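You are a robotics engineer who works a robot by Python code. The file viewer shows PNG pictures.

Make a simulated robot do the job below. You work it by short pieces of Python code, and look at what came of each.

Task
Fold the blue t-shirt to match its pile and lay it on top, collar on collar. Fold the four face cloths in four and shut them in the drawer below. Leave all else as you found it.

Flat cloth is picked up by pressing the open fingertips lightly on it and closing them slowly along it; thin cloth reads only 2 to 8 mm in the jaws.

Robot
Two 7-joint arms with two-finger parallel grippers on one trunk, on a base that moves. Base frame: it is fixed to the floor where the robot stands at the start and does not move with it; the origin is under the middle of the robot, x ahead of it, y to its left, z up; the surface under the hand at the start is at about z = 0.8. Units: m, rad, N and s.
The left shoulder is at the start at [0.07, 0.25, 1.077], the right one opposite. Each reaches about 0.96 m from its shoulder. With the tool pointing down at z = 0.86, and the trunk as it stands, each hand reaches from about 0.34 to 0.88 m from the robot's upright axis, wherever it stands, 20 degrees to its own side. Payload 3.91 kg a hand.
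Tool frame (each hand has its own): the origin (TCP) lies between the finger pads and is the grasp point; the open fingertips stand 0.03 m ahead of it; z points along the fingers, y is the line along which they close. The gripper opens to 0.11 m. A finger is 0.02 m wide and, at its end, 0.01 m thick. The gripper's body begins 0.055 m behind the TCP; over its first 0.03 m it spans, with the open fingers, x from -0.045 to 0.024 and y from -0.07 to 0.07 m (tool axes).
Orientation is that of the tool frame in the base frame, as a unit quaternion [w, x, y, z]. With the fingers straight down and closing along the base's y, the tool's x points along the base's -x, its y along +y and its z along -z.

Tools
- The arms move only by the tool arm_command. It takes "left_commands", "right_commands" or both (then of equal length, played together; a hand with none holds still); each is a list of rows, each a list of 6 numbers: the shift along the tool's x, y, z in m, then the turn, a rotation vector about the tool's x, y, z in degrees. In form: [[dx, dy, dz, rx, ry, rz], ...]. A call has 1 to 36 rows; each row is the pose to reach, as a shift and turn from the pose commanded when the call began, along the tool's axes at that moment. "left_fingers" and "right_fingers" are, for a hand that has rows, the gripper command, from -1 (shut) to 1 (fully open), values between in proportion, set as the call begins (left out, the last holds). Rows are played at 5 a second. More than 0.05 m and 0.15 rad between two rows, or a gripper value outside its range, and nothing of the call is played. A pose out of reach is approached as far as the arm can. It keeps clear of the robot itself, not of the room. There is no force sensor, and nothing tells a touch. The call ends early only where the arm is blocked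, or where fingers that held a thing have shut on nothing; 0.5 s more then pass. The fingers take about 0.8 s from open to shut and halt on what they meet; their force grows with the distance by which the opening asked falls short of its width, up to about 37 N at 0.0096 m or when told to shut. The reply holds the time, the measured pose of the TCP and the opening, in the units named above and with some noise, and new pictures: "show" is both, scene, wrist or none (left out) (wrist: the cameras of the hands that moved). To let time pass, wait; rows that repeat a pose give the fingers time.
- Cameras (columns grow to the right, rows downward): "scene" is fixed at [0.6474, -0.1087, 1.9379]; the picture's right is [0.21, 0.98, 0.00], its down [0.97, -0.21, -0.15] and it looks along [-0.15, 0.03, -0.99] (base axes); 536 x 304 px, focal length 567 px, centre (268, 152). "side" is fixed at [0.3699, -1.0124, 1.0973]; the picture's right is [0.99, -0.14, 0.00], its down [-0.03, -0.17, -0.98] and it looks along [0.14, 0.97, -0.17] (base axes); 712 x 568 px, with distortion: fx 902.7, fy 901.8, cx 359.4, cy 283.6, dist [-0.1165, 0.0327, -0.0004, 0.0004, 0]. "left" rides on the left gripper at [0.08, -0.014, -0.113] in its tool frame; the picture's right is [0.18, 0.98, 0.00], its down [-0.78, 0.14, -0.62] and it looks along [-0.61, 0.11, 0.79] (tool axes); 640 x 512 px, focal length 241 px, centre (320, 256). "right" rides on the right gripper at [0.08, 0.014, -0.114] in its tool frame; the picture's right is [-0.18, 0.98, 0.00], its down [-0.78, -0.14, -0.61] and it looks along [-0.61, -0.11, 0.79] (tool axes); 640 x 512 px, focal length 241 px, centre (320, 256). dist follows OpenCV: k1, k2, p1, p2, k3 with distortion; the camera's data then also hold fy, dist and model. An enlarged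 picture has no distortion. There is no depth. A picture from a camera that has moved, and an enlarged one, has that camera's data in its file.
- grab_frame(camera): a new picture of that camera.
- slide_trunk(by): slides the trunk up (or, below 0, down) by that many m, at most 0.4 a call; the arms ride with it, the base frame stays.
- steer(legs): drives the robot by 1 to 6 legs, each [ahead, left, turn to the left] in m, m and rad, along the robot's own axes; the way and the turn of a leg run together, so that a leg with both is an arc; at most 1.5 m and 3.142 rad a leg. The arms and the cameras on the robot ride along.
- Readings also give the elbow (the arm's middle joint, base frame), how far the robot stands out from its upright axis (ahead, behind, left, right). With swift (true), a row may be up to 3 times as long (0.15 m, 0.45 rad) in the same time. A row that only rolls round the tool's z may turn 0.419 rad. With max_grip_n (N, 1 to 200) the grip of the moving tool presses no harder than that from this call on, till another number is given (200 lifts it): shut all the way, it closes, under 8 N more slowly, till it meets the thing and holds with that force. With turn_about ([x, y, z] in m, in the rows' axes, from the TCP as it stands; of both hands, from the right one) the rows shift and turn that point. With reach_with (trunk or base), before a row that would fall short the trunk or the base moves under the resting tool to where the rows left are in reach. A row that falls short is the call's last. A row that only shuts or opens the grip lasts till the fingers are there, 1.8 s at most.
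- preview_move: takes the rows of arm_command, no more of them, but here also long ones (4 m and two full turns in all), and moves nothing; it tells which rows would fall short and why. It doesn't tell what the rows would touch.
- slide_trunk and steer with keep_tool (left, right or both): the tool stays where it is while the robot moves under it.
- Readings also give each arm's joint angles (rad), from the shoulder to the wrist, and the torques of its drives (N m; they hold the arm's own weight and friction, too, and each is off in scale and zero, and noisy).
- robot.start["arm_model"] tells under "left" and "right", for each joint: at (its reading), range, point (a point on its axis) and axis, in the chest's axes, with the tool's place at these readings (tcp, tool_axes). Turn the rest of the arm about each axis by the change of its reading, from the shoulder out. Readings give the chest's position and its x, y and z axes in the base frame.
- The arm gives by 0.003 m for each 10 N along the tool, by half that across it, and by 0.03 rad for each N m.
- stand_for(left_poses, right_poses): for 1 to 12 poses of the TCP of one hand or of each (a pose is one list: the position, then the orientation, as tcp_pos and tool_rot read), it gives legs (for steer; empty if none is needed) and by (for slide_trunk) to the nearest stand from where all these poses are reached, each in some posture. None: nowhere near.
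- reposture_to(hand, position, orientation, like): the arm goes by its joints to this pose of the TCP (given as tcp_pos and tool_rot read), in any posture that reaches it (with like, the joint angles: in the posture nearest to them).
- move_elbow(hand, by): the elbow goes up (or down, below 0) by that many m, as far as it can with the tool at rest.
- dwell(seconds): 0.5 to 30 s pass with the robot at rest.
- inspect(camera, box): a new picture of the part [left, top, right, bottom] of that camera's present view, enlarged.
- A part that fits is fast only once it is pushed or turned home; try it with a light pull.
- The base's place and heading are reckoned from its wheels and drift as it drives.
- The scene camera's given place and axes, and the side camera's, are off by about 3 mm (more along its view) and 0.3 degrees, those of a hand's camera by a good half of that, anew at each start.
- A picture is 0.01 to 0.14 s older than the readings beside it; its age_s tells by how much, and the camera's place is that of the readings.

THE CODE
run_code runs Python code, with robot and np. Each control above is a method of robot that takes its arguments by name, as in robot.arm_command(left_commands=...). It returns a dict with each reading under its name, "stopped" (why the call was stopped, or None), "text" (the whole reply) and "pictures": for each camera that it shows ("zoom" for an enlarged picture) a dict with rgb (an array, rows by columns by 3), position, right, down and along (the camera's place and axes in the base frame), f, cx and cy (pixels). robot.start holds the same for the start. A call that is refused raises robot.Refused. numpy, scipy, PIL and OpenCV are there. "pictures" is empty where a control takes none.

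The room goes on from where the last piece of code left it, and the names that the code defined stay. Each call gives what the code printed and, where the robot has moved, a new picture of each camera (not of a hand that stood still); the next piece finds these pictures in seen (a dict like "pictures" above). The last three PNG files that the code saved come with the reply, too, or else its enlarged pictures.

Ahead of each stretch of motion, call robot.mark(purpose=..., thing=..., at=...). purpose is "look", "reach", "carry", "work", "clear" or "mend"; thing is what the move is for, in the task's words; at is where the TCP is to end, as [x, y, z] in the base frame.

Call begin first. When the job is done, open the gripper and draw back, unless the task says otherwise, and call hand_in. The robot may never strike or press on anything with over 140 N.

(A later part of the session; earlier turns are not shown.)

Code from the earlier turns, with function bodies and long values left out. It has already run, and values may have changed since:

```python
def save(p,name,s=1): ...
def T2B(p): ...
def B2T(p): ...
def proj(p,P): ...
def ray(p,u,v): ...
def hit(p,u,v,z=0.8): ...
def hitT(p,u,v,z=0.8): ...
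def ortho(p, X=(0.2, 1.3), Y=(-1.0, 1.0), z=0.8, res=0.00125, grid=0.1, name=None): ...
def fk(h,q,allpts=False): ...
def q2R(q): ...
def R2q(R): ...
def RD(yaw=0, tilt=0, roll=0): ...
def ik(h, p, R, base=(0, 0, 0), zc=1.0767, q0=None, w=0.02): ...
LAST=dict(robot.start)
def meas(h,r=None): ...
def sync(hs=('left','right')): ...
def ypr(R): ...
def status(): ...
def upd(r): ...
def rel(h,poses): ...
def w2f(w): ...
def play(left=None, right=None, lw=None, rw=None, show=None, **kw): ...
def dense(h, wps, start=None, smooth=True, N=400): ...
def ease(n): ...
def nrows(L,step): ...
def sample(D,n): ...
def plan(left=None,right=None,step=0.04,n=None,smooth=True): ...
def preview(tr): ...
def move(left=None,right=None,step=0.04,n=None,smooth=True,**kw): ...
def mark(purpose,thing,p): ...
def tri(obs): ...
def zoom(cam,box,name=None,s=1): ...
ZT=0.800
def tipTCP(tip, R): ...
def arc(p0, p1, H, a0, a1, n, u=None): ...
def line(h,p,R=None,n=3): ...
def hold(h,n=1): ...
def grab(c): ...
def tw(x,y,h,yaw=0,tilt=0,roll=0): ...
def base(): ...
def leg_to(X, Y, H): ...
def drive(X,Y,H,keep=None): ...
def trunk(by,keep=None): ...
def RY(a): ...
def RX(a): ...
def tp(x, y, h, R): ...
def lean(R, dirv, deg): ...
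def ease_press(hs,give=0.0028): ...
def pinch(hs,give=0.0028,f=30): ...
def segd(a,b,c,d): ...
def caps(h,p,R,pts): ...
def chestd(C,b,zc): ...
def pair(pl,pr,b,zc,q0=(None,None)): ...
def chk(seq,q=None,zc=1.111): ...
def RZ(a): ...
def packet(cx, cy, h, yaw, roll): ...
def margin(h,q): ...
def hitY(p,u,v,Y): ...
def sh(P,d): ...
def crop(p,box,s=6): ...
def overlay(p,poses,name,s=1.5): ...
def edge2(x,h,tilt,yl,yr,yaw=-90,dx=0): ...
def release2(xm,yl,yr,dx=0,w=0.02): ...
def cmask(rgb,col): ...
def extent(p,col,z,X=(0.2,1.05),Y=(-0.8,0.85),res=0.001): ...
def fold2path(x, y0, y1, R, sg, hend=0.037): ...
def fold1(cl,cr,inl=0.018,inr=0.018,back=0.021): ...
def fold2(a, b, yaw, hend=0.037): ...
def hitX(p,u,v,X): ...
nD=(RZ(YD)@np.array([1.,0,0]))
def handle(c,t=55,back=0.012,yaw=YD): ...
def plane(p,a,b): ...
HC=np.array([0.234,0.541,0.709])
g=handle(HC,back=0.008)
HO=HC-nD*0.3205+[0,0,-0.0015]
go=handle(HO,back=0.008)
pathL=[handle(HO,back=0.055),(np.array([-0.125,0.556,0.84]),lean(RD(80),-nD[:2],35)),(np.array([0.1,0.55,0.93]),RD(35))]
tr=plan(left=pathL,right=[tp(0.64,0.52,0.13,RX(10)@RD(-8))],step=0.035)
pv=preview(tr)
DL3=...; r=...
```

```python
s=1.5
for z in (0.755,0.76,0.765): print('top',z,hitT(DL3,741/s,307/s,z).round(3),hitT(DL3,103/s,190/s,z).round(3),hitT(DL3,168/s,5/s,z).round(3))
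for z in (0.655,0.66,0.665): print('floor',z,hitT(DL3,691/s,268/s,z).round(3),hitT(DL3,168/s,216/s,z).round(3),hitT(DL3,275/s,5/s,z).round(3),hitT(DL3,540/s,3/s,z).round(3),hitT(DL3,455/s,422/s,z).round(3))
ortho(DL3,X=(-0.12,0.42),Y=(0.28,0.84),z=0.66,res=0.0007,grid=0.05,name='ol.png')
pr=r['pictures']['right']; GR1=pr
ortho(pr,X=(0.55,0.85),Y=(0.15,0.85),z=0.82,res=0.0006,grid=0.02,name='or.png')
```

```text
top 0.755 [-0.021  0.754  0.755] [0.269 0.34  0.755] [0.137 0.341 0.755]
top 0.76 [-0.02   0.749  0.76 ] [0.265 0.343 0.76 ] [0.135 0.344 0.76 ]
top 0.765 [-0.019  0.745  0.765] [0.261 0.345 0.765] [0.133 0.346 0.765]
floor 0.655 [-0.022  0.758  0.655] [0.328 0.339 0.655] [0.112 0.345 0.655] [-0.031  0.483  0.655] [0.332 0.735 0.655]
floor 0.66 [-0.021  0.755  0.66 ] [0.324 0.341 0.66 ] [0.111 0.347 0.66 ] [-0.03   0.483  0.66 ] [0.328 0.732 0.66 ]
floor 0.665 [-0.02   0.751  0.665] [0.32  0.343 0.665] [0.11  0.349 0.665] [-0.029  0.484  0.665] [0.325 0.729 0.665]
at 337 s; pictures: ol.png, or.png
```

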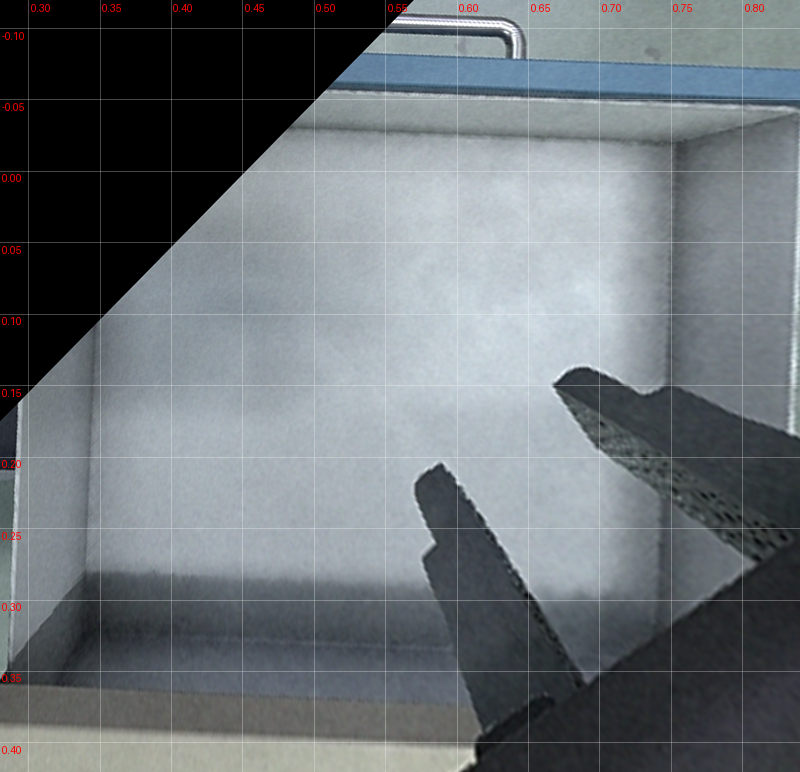

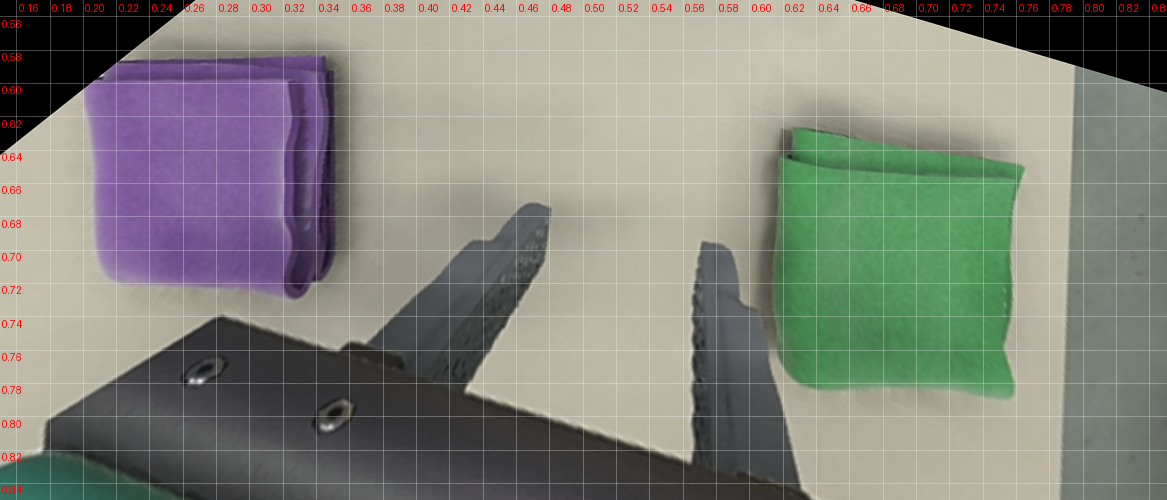

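```python
YD2=-2.2; nE=RZ(YD2)@np.array([1.,0,0]); tE=RZ(YD2)@np.array([0,1.,0]); OD=np.array([-0.028,0.551,0]); ZF=0.662
def boxpts(lo,hi,n=5):
    g_=np.stack(np.meshgrid(*[np.linspace(a,b,n) for a,b in zip(lo,hi)]),-1).reshape(-1,3); return g_
def handpts(h,w=0.04):
    s=-1 if h=='left' else 1
    cyl=np.array([[0.05*np.cos(a),0.05*np.sin(a),z] for a in np.linspace(0,6.28,16) for z in np.linspace(-0.26,-0.125,8)])
    return dict(fing=boxpts((-.01,-w/2-.012,-.055),(.01,w/2+.012,.03)),body=np.vstack([boxpts((-.045,-.07,-.085),(.024,.07,-.055),8),boxpts((-.047,-.075,-.125),(.03,.075,-.085),8)]),wrist=cyl,cam=boxpts((.066,s*.016-.02,-.15),(.112,s*.016+.02,-.102)))
ENV=dict(front=((-0.019,-0.212,0.648),(0,0.212,0.772)),near=((0,-0.203,0.65),(0.36,-0.2,0.761)),far=((0,0.2,0.65),(0.36,0.203,0.761)),floor=((0,-0.2,0.6),(0.36,0.2,ZF)),table=((0.299,-1.3,0.772),(1.1,0.28,0.8)))
def toD(P): Q=P-OD; return np.stack([Q@nE,Q@tE,Q[...,2]],-1)
def envd(Q):
    return {k:float(np.linalg.norm(np.maximum(np.maximum(np.array(lo)-Q,Q-np.array(hi)),0),axis=-1).min()) for k,(lo,hi) in ENV.items()}
def clear(h,poses,w=0.04,q=None,zc=None,verbose=True):
    q=np.array(LAST[h+'_joint angles']) if q is None else q; zc=zc or LAST['chest position'][2]; b=tuple(base())
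    for p,R in poses:
        q,e,er,pts=ik(h,p,R,b,zc,q0=q); out=[]
        for k,P in handpts(h,w).items():
            d=envd(toD(p+P@R.T)); m=min(d,key=d.get); out.append(f'{k}:{m} {d[m]:.3f}')
        d=envd(toD(np.linspace(pts[3],pts[5],12))); m=min(d,key=d.get); out.append(f'arm:{m} {d[m]-0.055:.3f}')
        if verbose: print(p.round(3),q.round(2),f'e{e+0.1*er:.3f} c{chestd(caps(h,p,R,pts),b,zc):.2f}',' '.join(out))
    return q
def dpose(d,t,h,ln,tilt=0,yaw=0):
    # fingertips at depth d, across t, h above the drawer floor; ln>0: top leans to +Y; tilt>0: top leans to +X
    R=lean(lean(RD(YD2+yaw),nE[:2],tilt),tE[:2],ln); P=OD+nE*d+tE*t
    return tp(P[0],P[1],ZF-ZT+h,R)
def laypath(d,sg,tilt,yaw=0,t1=0.04,ln=36):
    # sg=+1: far column (spine toward -Y); -1: near column
    return [dpose(d,sg*(t1+a),h,-sg*l,tilt,yaw) for a,h,l in ((0.105,0.16,12),(0.085,0.115,18),(0.045,0.072,28),(0,0.032,ln))]
for h,d,sg,tilt in (('left',0.085,1,6),('right',0.237,1,-6),('right',0.085,-1,6),('right',0.237,-1,-6),('left',0.085,-1,6)):
    print(h,d,sg); clear(h,laypath(d,sg,tilt)+[dpose(d,sg*0.01,0.05,-sg*34,tilt)])
```

```text
left 0.085 1
[0.065 0.686 0.851] [ 1.03  0.55 -1.42  1.65  0.88 -1.5  -0.31] e0.000 c0.25 fing:far 0.071 body:front 0.139 wrist:front 0.208 cam:front 0.180 arm:front 0.222
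[0.065 0.663 0.805] [ 0.95  0.56 -1.48  1.69  0.69 -1.42 -0.2 ] e0.000 c0.23 fing:far 0.051 body:front 0.096 wrist:front 0.159 cam:front 0.128 arm:front 0.176
[0.063 0.619 0.76 ] [ 0.84  0.56 -1.57  1.76  0.37 -1.4  -0.  ] e0.000 c0.19 fing:floor 0.056 body:front 0.070 wrist:front 0.108 cam:front 0.070 arm:front 0.124
[0.061 0.57  0.718] [ 0.72  0.55 -1.65  1.78  0.09 -1.42  0.16] e0.000 c0.18 fing:floor 0.012 body:floor 0.055 wrist:front 0.068 cam:front 0.016 arm:front 0.075
[0.06  0.541 0.737] [ 0.72  0.56 -1.65  1.88  0.11 -1.49  0.17] e0.000 c0.15 fing:floor 0.031 body:front 0.067 wrist:front 0.082 cam:front 0.037 arm:front 0.092
right 0.237 1
[0.211 0.681 0.851] [ 1.45  0.14 -2.01  1.39 -1.87  1.12 -0.3 ] e0.000 c0.24 fing:table 0.055 body:table 0.098 wrist:table 0.175 cam:far 0.191 arm:table 0.196
[0.21  0.658 0.805] [ 1.38  0.15 -2.07  1.46 -2.1   1.07 -0.11] e0.000 c0.23 fing:far 0.051 body:table 0.048 wrist:table 0.124 cam:far 0.161 arm:table 0.149
[0.208 0.613 0.76 ] [ 1.27  0.17 -2.13  1.57 -2.48  1.11  0.19] e0.000 c0.20 fing:table 0.054 body:table 0.026 wrist:table 0.071 cam:front 0.130 arm:table 0.098
[0.207 0.564 0.718] [ 1.15  0.17 -2.2   1.62 -2.78  1.21  0.4 ] e0.000 c0.17 fing:floor 0.012 body:table 0.026 wrist:table 0.034 cam:front 0.113 arm:table 0.053
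[0.205 0.535 0.737] [ 1.17  0.19 -2.19  1.73 -2.75  1.27  0.41] e0.000 c0.16 fing:floor 0.031 body:table 0.026 wrist:table 0.046 cam:front 0.118 arm:table 0.071
right 0.085 -1
[0.055 0.409 0.851] [ 1.32  0.02 -1.96  1.81 -1.71  1.13  0.11] e0.000 c0.11 fing:near 0.071 body:front 0.139 wrist:front 0.208 cam:front 0.180 arm:front 0.230
[0.056 0.432 0.805] [ 1.23  0.02 -1.96  1.62 -1.61  1.12 -0.1 ] e0.000 c0.16 fing:near 0.051 body:front 0.096 wrist:front 0.159 cam:front 0.128 arm:front 0.184
[0.057 0.477 0.76 ] [ 1.11 -0.03 -1.89  1.28 -1.43  1.24 -0.42] e0.000 c0.18 fing:floor 0.056 body:front 0.070 wrist:front 0.108 cam:front 0.070 arm:front 0.134
[0.059 0.525 0.718] [ 1.   -0.17 -1.84  0.82 -1.31  1.4  -0.73] e0.000 c0.14 fing:floor 0.012 body:floor 0.055 wrist:front 0.068 cam:front 0.016 arm:front 0.092
[0.06  0.554 0.737] [ 1.04 -0.19 -1.82  0.77 -1.31  1.42 -0.76] e0.000 c0.15 fing:floor 0.031 body:front 0.067 wrist:front 0.082 cam:front 0.037 arm:far 0.104
right 0.237 -1
[0.2   0.403 0.851] [ 1.4   0.26 -2.06  1.99 -1.73  1.26  0.04] e0.000 c0.13 fing:table 0.055 body:table 0.098 wrist:table 0.175 cam:near 0.194 arm:table 0.196
[0.201 0.426 0.805] [ 1.32  0.24 -2.06  1.8  -1.64  1.24 -0.15] e0.000 c0.18 fing:near 0.051 body:table 0.048 wrist:table 0.124 cam:front 0.155 arm:table 0.149
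[0.203 0.471 0.76 ] [ 1.21  0.18 -2.01  1.47 -1.46  1.33 -0.46] e0.000 c0.21 fing:table 0.054 body:table 0.026 wrist:table 0.071 cam:front 0.123 arm:table 0.098
[0.205 0.52  0.718] [ 1.11  0.06 -1.97  1.06 -1.35  1.47 -0.75] e0.000 c0.20 fing:floor 0.012 body:table 0.026 wrist:table 0.034 cam:floor 0.108 arm:table 0.054
[0.206 0.549 0.737] [ 1.14  0.04 -1.95  1.02 -1.35  1.49 -0.77] e0.000 c0.20 fing:floor 0.031 body:table 0.026 wrist:table 0.047 cam:far 0.111 arm:table 0.071
left 0.085 -1
[0.055 0.409 0.851] [ 0.79  0.61 -1.43  2.16  1.08 -1.73  0.06] e0.000 c0.10 fing:near 0.071 body:front 0.139 wrist:front 0.208 cam:front 0.187 arm:front 0.205
[0.056 0.432 0.805] [ 0.76  0.6  -1.43  1.98  1.14 -1.65 -0.09] e0.000 c0.15 fing:near 0.051 body:front 0.096 wrist:front 0.159 cam:front 0.138 arm:front 0.167
[0.057 0.477 0.76 ] [ 0.75  0.54 -1.39  1.68  1.29 -1.64 -0.33] e0.000 c0.21 fing:floor 0.056 body:front 0.070 wrist:front 0.108 cam:front 0.085 arm:front 0.121
[0.059 0.525 0.718] [ 0.77  0.43 -1.37  1.33  1.38 -1.67 -0.57] e0.000 c0.23 fing:floor 0.012 body:floor 0.055 wrist:front 0.068 cam:front 0.034 arm:front 0.078
[0.06  0.554 0.737] [ 0.81  0.42 -1.36  1.31  1.38 -1.69 -0.58] e0.000 c0.24 fing:floor 0.031 body:front 0.067 wrist:front 0.082 cam:front 0.055 arm:front 0.097
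at 337 s; pictures: none, as the robot has not moved
```

```python
def spose(x,y,h,yaw,sg,tilt,ln=22,flip=0):
    # sg=+1: spine on the -Y side (top leans to -Y)
    R=lean(lean(RD(yaw+flip),(RZ(yaw)@[1.,0,0])[:2],tilt),(RZ(yaw)@[0,1.,0])[:2],-sg*ln); return tp(x,y,h,R)
mark('reach','yellow face cloth',spose(0.397,0.632,0.013,0,1,6)[0])
tr=plan(left=[(np.array([0.27,0.58,0.925]),lean(RD(14),(0,-1),12)),spose(0.397,0.612,0.062,0,1,6)],right=[spose(0.708,0.618,0.062,-3.5,1,-6)],step=0.035); pv=preview(tr)
if 'every row' in pv['text']:
    r=play(**tr,lw=0.05,rw=0.05,show='both'); status()
    pl=r['pictures']['left']; pr=r['pictures']['right']; YL2=pl; GR2=pr
    ortho(pl,X=(0.27,0.52),Y=(0.55,0.83),z=0.82,res=0.0004,grid=0.02,name='ol.png')
    ortho(pr,X=(0.58,0.83),Y=(0.55,0.83),z=0.82,res=0.0004,grid=0.02,name='or.png')
```

```text
preview 11 rows: every row is in reach
left T [0.3999 0.6015 0.8896] ypr [ 2.3 -5.6 22.3] dp [-0.2  0.7 -0.1] dr [ 0.2  0.1 -0. ] w 0.0496 q [ 1.14 -0.24 -1.55  1.15  0.75 -1.62  0.04]
right T [0.7055 0.6068 0.8892] ypr [-5.9  5.4 22.3] dp [ 1.3 -0.2 -0.5] dr [ 0.2  0.2 -0.1] w 0.0502 q [ 1.62  1.11 -2.16  1.58 -1.9   0.72 -0.99]
clock 339.7 stopped None
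at 340 s; pictures: scene, right, left, side, ol.png, or.png
```

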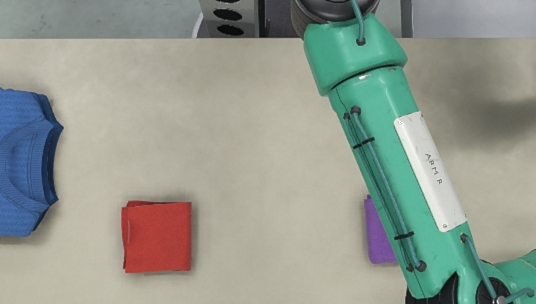

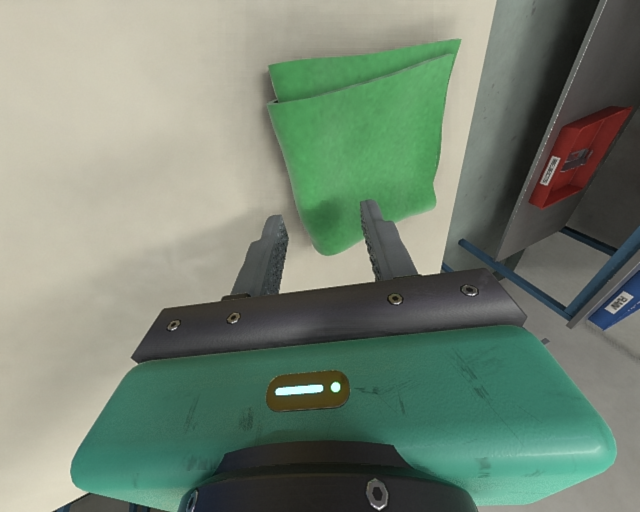

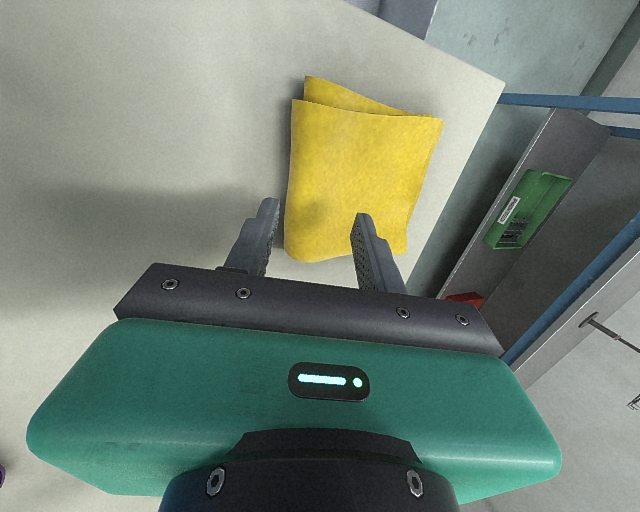

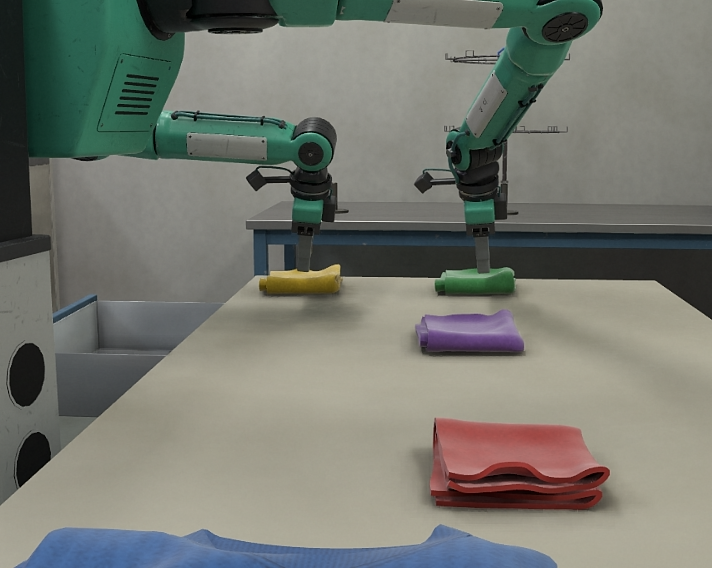

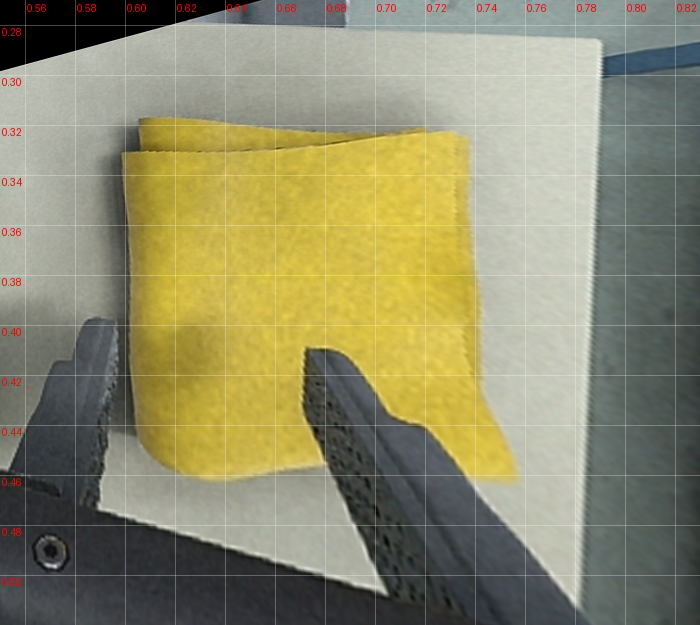

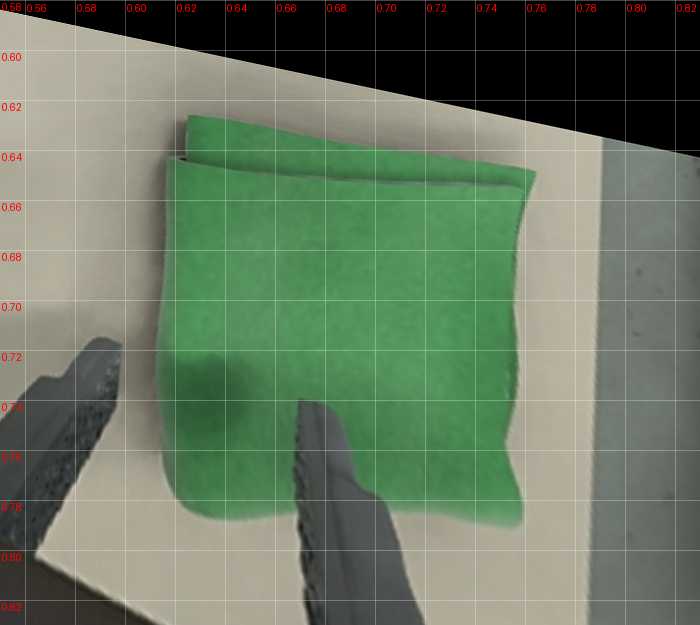

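```python
r=play(left=line('left',*spose(0.39,0.625,0.012,0.5,1,6),n=5),show='both'); status()
z=zoom('left',(220,40,480,300),'z.png'); z2=zoom('side',(220,220,380,340),'z2.png')
```

```text
left T [0.3934 0.6129 0.844 ] ypr [ 2.7 -5.5 22. ] dp [ 0.2 -0.9  4.3] dr [-0.1 -0.  -0. ] w 0.0493 q [ 1.08 -0.24 -1.58  1.05  0.71 -1.53  0.01]
right T [0.7054 0.6056 0.8903] ypr [-5.9  5.5 22.4] dp [ 1.2 -1.5  0.6] dr [ 0.3  0.1 -0.2] w 0.0502 q [ 1.62  1.11 -2.16  1.58 -1.9   0.72 -0.99]
clock 341.0 stopped None
at 341 s; pictures: scene, left, side, z.png, z2.png
```

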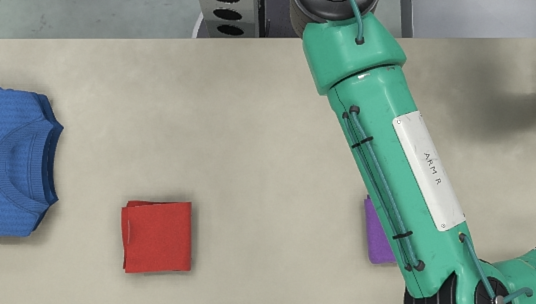

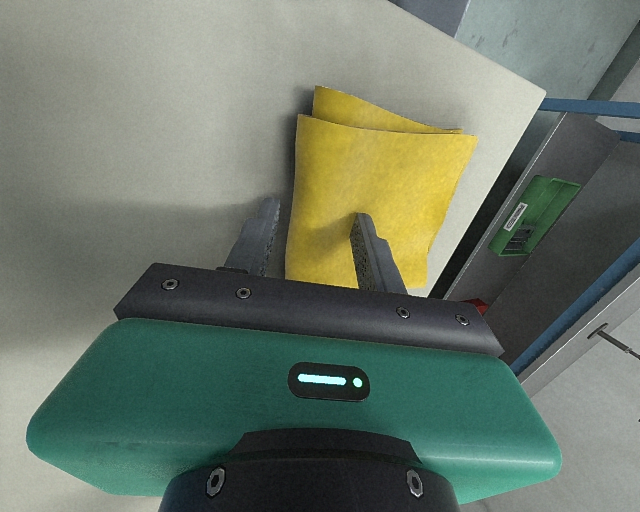

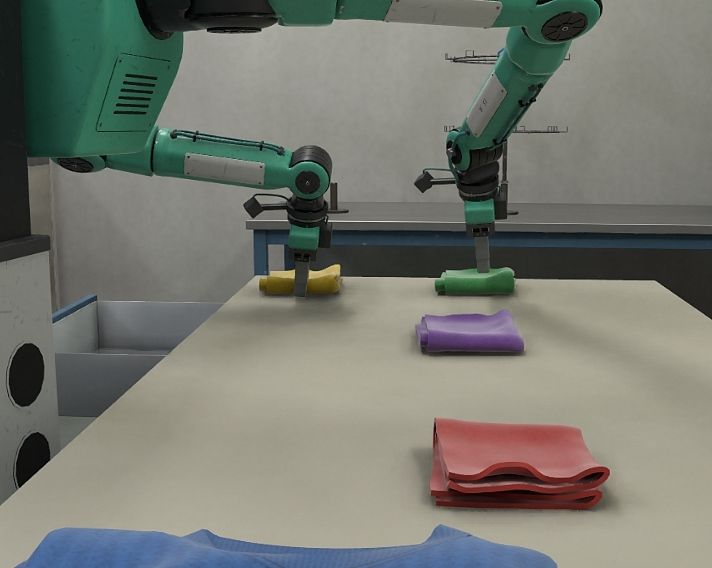

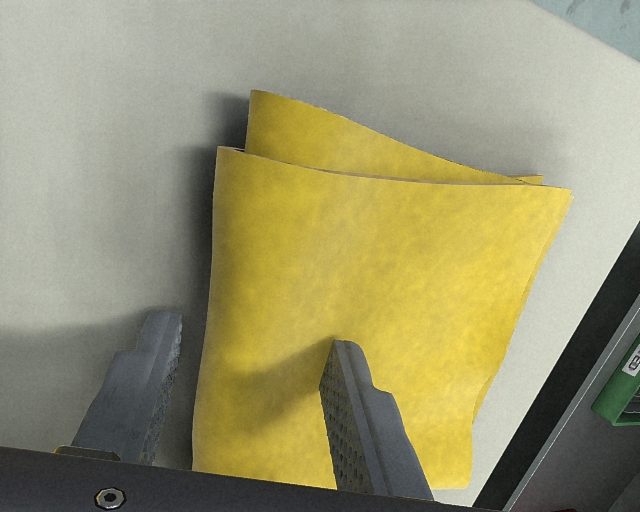

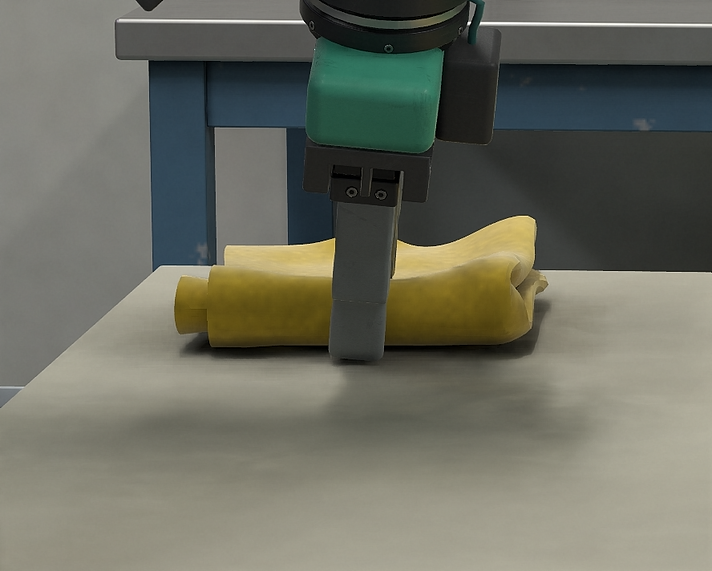

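```python
def spinch(h,x,y,yaw,sg,tilt,flip=0,h0=0.010,f=25):
    u=(RZ(yaw)@[0,1.,0])[:2]*sg
    a=spose(*(np.array([x,y])+u*0.009),h0,yaw,sg,tilt,flip=flip); b_=spose(*(np.array([x,y])+u*0.013),h0-0.002,yaw,sg,tilt,flip=flip)
    k='lw' if h=='left' else 'rw'
    play(**{h:[a,b_,b_,b_]},**{k:0},max_grip_n=7); print('w',LAST[h+'_grip_width'])
    return play(**{h:hold(h)},**{k:0},max_grip_n=f)
r=spinch('left',0.39,0.625,0.5,1,6); status()
z=zoom('left',(220,40,480,300),'z.png'); z2=zoom('side',(220,220,380,340),'z2.png')
```

```text
w 0.0354
left T [0.3937 0.6277 0.8388] ypr [ 2.7 -5.5 22.2] dp [0.5 0.9 3.1] dr [ 0.1 -0.  -0.1] w 0.0188 q [ 1.08 -0.25 -1.57  1.    0.71 -1.5  -0.02]
right T [0.7053 0.6067 0.8896] ypr [-5.9  5.4 22.3] dp [ 1.1 -0.3 -0.1] dr [ 0.2  0.2 -0.1] w 0.0502 q [ 1.62  1.11 -2.16  1.58 -1.89  0.72 -0.99]
clock 343.2 stopped None
at 343 s; pictures: scene, left, side, z.png, z2.png
```

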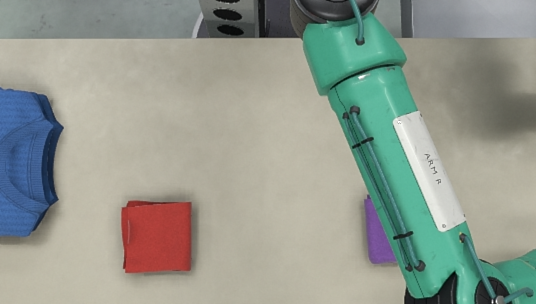

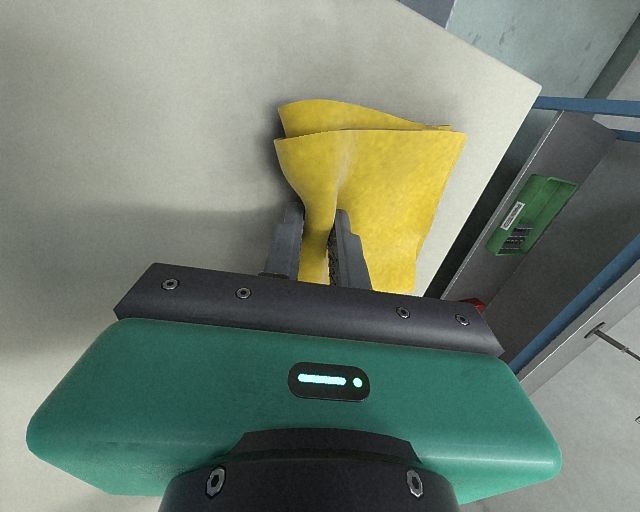

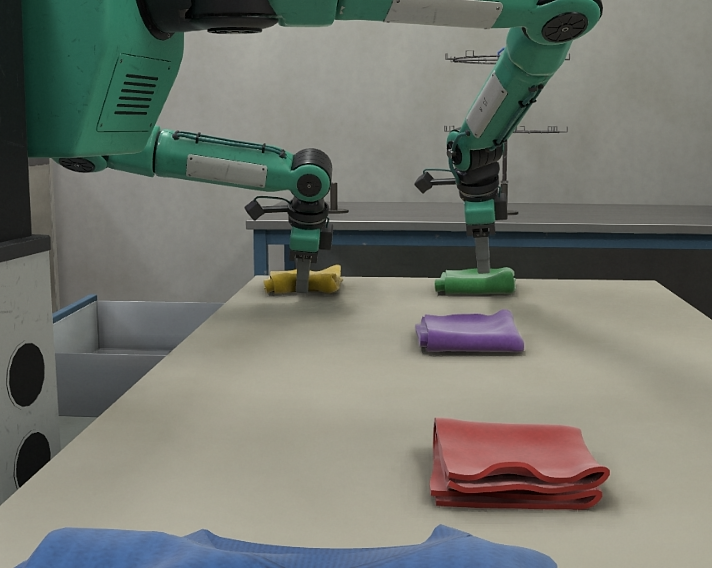

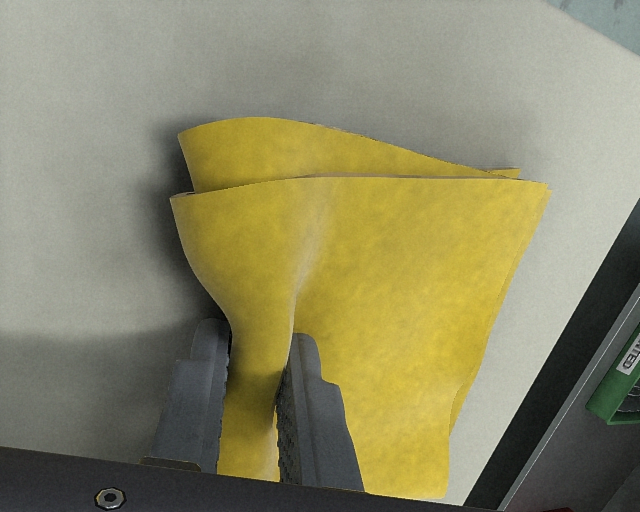

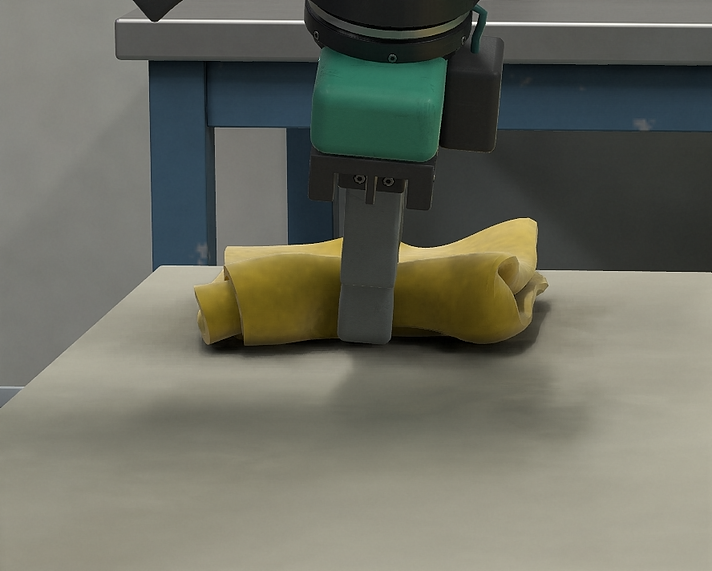

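```python
mark('carry','yellow face cloth',dpose(0.09,0.04,0.032,-36,6)[0])
path=[spose(0.39,0.648,0.05,0.5,1,6,22),spose(0.385,0.675,0.115,0,1,6,18),spose(0.33,0.68,0.165,-1,1,6,14)]
tr=plan(left=path,step=0.025); pv=preview(tr)
if 'every row' in pv['text']:
    r=play(**tr,show='both'); status()
    z2=zoom('side',(190,150,370,300),'z2.png'); save(r['pictures']['left'],'l.png',1.5)
```

```text
preview 10 rows: every row is in reach
left T [0.3333 0.6733 0.9943] ypr [ 0.6 -6.  14. ] dp [0.3 0.6 0.4] dr [-0.1  0.2  0.2] w 0.0142 q [ 1.28 -0.06 -1.37  1.24  0.96 -1.74 -0.16]
right T [0.7056 0.6067 0.8893] ypr [-5.9  5.4 22.3] dp [ 1.5 -0.4 -0.4] dr [ 0.2  0.2 -0.1] w 0.0502 q [ 1.62  1.11 -2.16  1.58 -1.9   0.72 -0.99]
clock 345.9 stopped None
at 347 s; pictures: scene, left, side, z2.png, l.png
```

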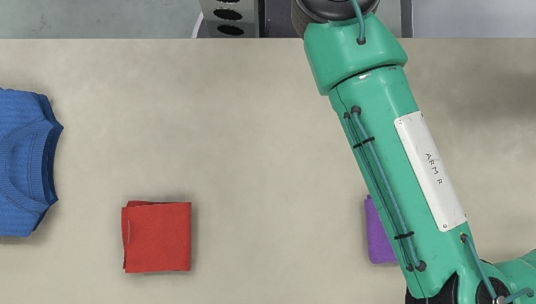

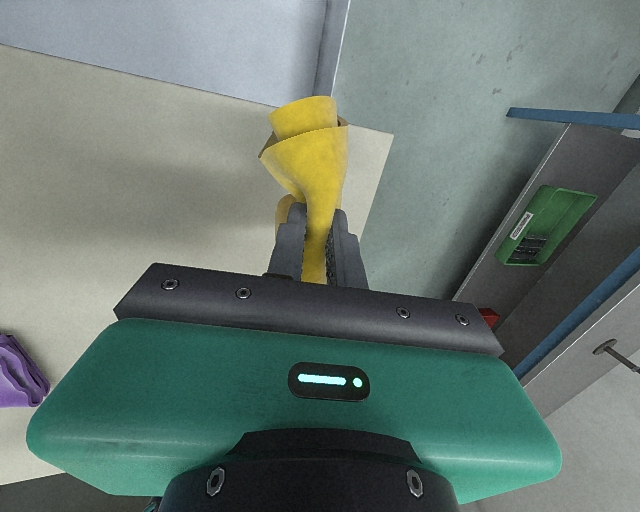

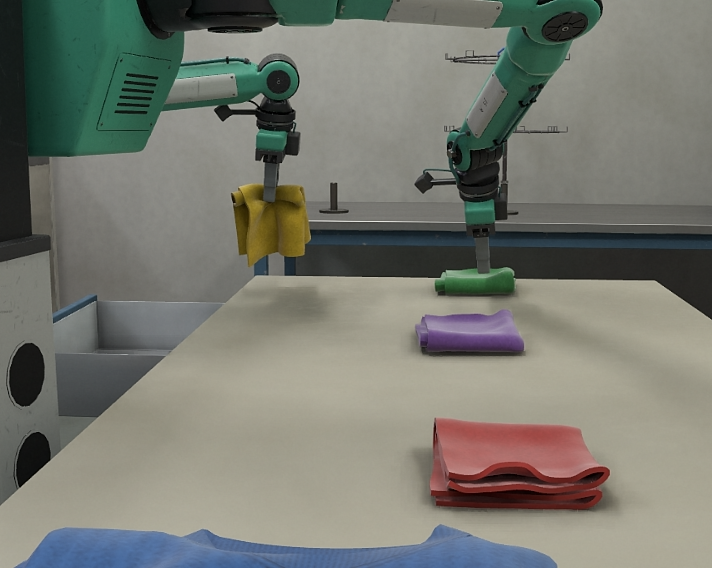

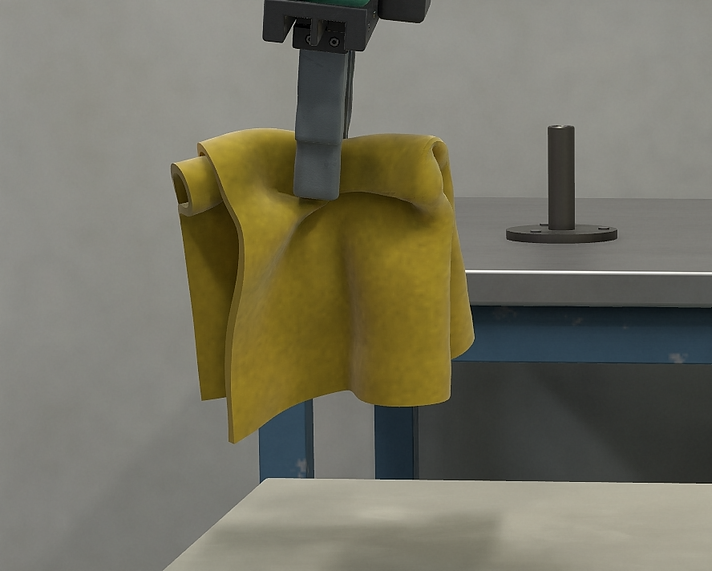

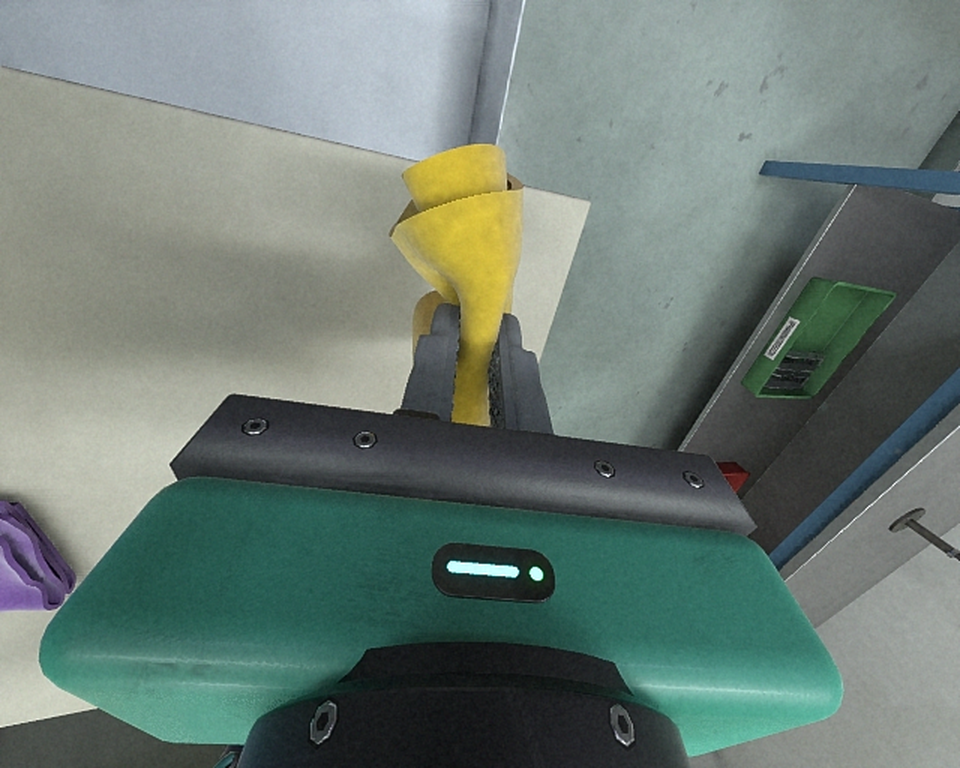

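```python
def laypath(d,sg,tilt,yaw=0,t1=0.04,ln=36):
    return [dpose(d,sg*(t1+a),h,-sg*l,tilt,yaw) for a,h,l in ((0.118,0.17,13),(0.108,0.118,17),(0.072,0.088,24),(0.035,0.06,31),(0,0.033,ln))]
lp=laypath(0.09,1,6)
path=[dpose(0.2,0.145,0.295,-13,6),dpose(0.105,0.155,0.245,-13,6)]+lp
clear('left',path)
tr=plan(left=path,step=0.028); pv=preview(tr)
if 'every row' in pv['text']:
    r=play(**tr,show='both'); status()
    z2=zoom('side',(60,240,240,400),'z2.png'); save(r['pictures']['left'],'l.png',1.5)
```

```text
[0.18  0.681 0.986] [ 1.22  0.31 -1.35  1.61  1.   -1.74 -0.21] e0.000 c0.24 fing:table 0.173 body:table 0.224 wrist:table 0.300 cam:table 0.321 arm:front 0.317
[0.086 0.695 0.936] [ 1.14  0.53 -1.37  1.7   0.96 -1.63 -0.29] e0.000 c0.26 fing:far 0.151 body:table 0.220 wrist:table 0.281 cam:front 0.266 arm:front 0.293
[0.071 0.699 0.861] [ 1.05  0.54 -1.42  1.62  0.88 -1.5  -0.32] e0.000 c0.25 fing:far 0.078 body:front 0.149 wrist:front 0.218 cam:front 0.189 arm:front 0.231
[0.07  0.687 0.809] [ 0.98  0.53 -1.47  1.61  0.73 -1.41 -0.25] e0.000 c0.24 fing:far 0.035 body:front 0.103 wrist:front 0.165 cam:front 0.133 arm:front 0.182
[0.069 0.647 0.777] [ 0.89  0.55 -1.53  1.7   0.51 -1.39 -0.09] e0.000 c0.21 fing:far 0.058 body:front 0.080 wrist:front 0.129 cam:front 0.093 arm:front 0.146
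[0.067 0.607 0.748] [ 0.81  0.55 -1.6   1.76  0.28 -1.4   0.05] e0.000 c0.19 fing:floor 0.043 body:front 0.073 wrist:front 0.097 cam:front 0.053 arm:front 0.110
[0.066 0.57  0.719] [ 0.73  0.53 -1.66  1.77  0.09 -1.42  0.17] e0.000 c0.17 fing:floor 0.013 body:floor 0.056 wrist:front 0.073 cam:front 0.017 arm:front 0.077
preview 22 rows: every row is in reach
left T [0.0657 0.5701 0.7197] ypr [ 1.5 -5.1 35.9] dp [-0.2  0.2  0.6] dr [-0.2  0.3  0.2] w 0.0133 q [ 0.74  0.54 -1.67  1.79  0.09 -1.44  0.18]
right T [0.7055 0.6067 0.8893] ypr [-5.9  5.4 22.3] dp [ 1.3 -0.3 -0.4] dr [ 0.2  0.2 -0.1] w 0.0502 q [ 1.62  1.11 -2.16  1.57 -1.89  0.71 -1.  ]
clock 351.8 stopped None
at 352 s; pictures: scene, left, side, z2.png, l.png
```

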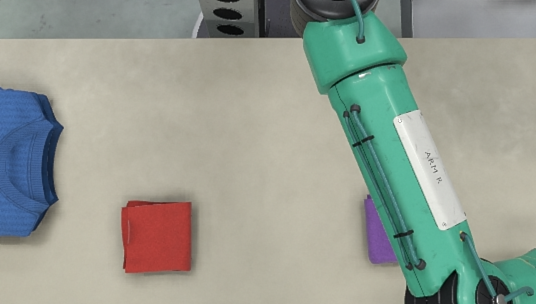

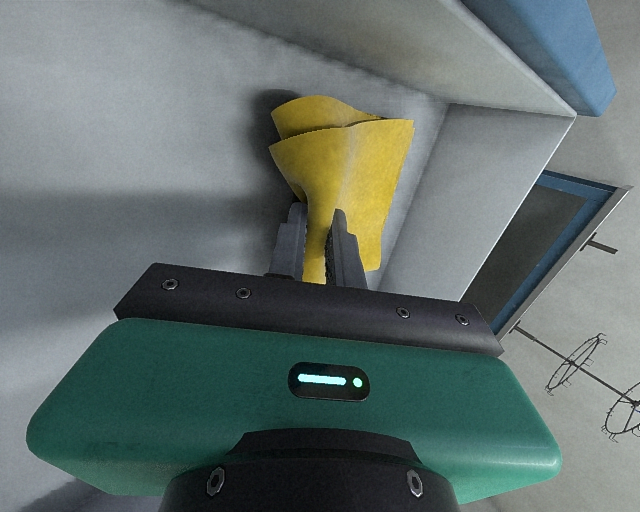

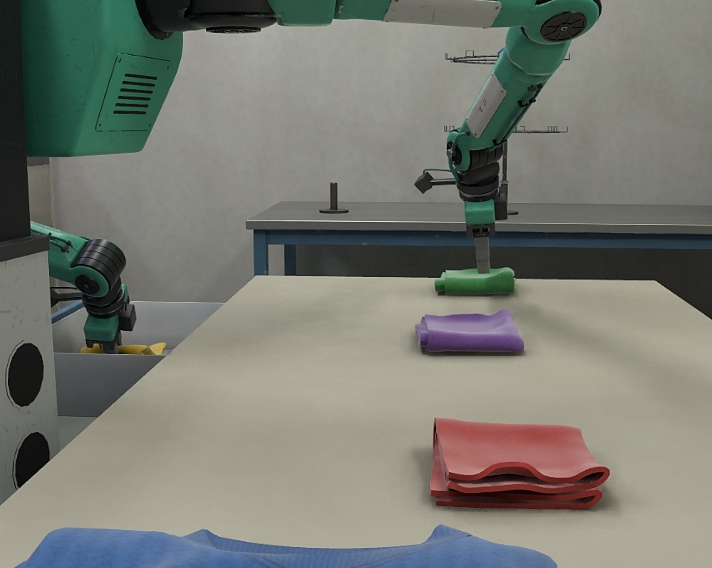

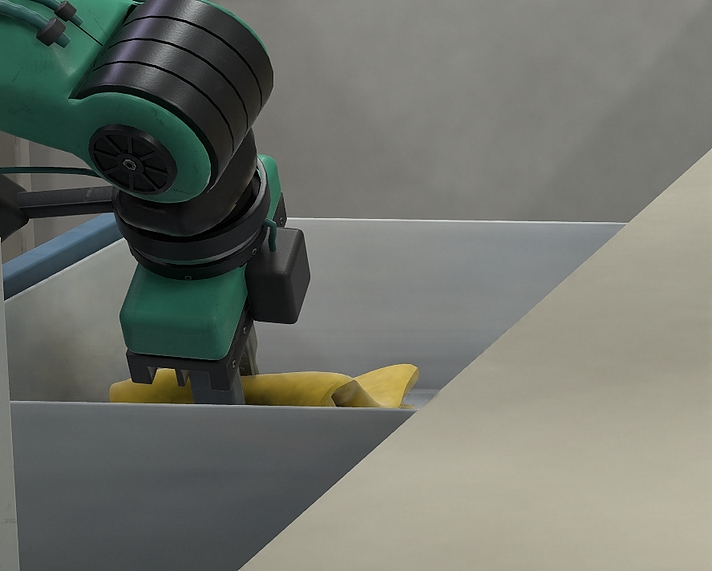

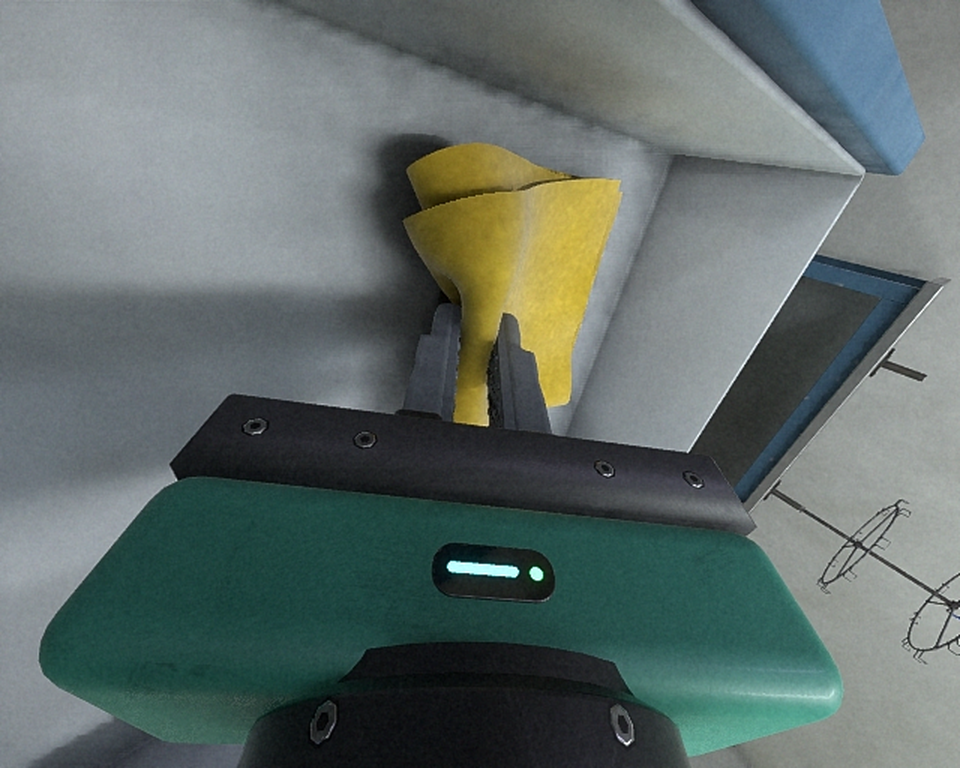

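```python
out=[dpose(0.09,0.008,0.058,-34,6),dpose(0.088,-0.012,0.11,-25,5),dpose(0.06,0.0,0.23,-8,0)]
clear('left',out)
mark('clear','yellow face cloth',out[-1][0])
tr=plan(left=out,step=0.03); pv=preview(tr)
if 'every row' in pv['text']:
    play(left=hold('left',3),lw=0.042)
    r=play(**tr,show='both'); status()
    pl=r['pictures']['left']; save(pl,'l.png',1.5)
    z=zoom('left',(280,100,560,324),'z.png')
    ortho(pl,X=(-0.06,0.34),Y=(0.45,0.8),z=0.68,res=0.0006,grid=0.05,name='ol.png')
```

```text
[0.065 0.539 0.745] [ 0.73  0.56 -1.67  1.89  0.12 -1.51  0.18] e0.000 c0.15 fing:floor 0.039 body:front 0.072 wrist:front 0.091 cam:front 0.046 arm:front 0.100
[0.062 0.523 0.799] [ 0.79  0.61 -1.59  2.04  0.36 -1.59  0.1 ] e0.000 c0.12 fing:front 0.078 body:front 0.087 wrist:front 0.144 cam:front 0.112 arm:front 0.157
[0.032 0.545 0.922] [ 0.95  0.76 -1.33  2.17  0.96 -1.64 -0.1 ] e0.000 c0.16 fing:front 0.126 body:front 0.198 wrist:front 0.270 cam:front 0.246 arm:front 0.278
preview 10 rows: every row is in reach
left T [0.0318 0.5442 0.9226] ypr [-2.   0.1  8. ] dp [-0.  -0.3  0.9] dr [-0.  -0.1  0.2] w 0.0423 q [ 0.96  0.76 -1.33  2.19  0.96 -1.64 -0.08]
right T [0.7053 0.6066 0.8894] ypr [-5.9  5.4 22.3] dp [ 1.1 -0.5 -0.3] dr [ 0.2  0.2 -0.1] w 0.0502 q [ 1.62  1.11 -2.16  1.57 -1.89  0.71 -1.  ]
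clock 355.7 stopped None
at 356 s; pictures: scene, left, side, l.png, z.png, ol.png
```

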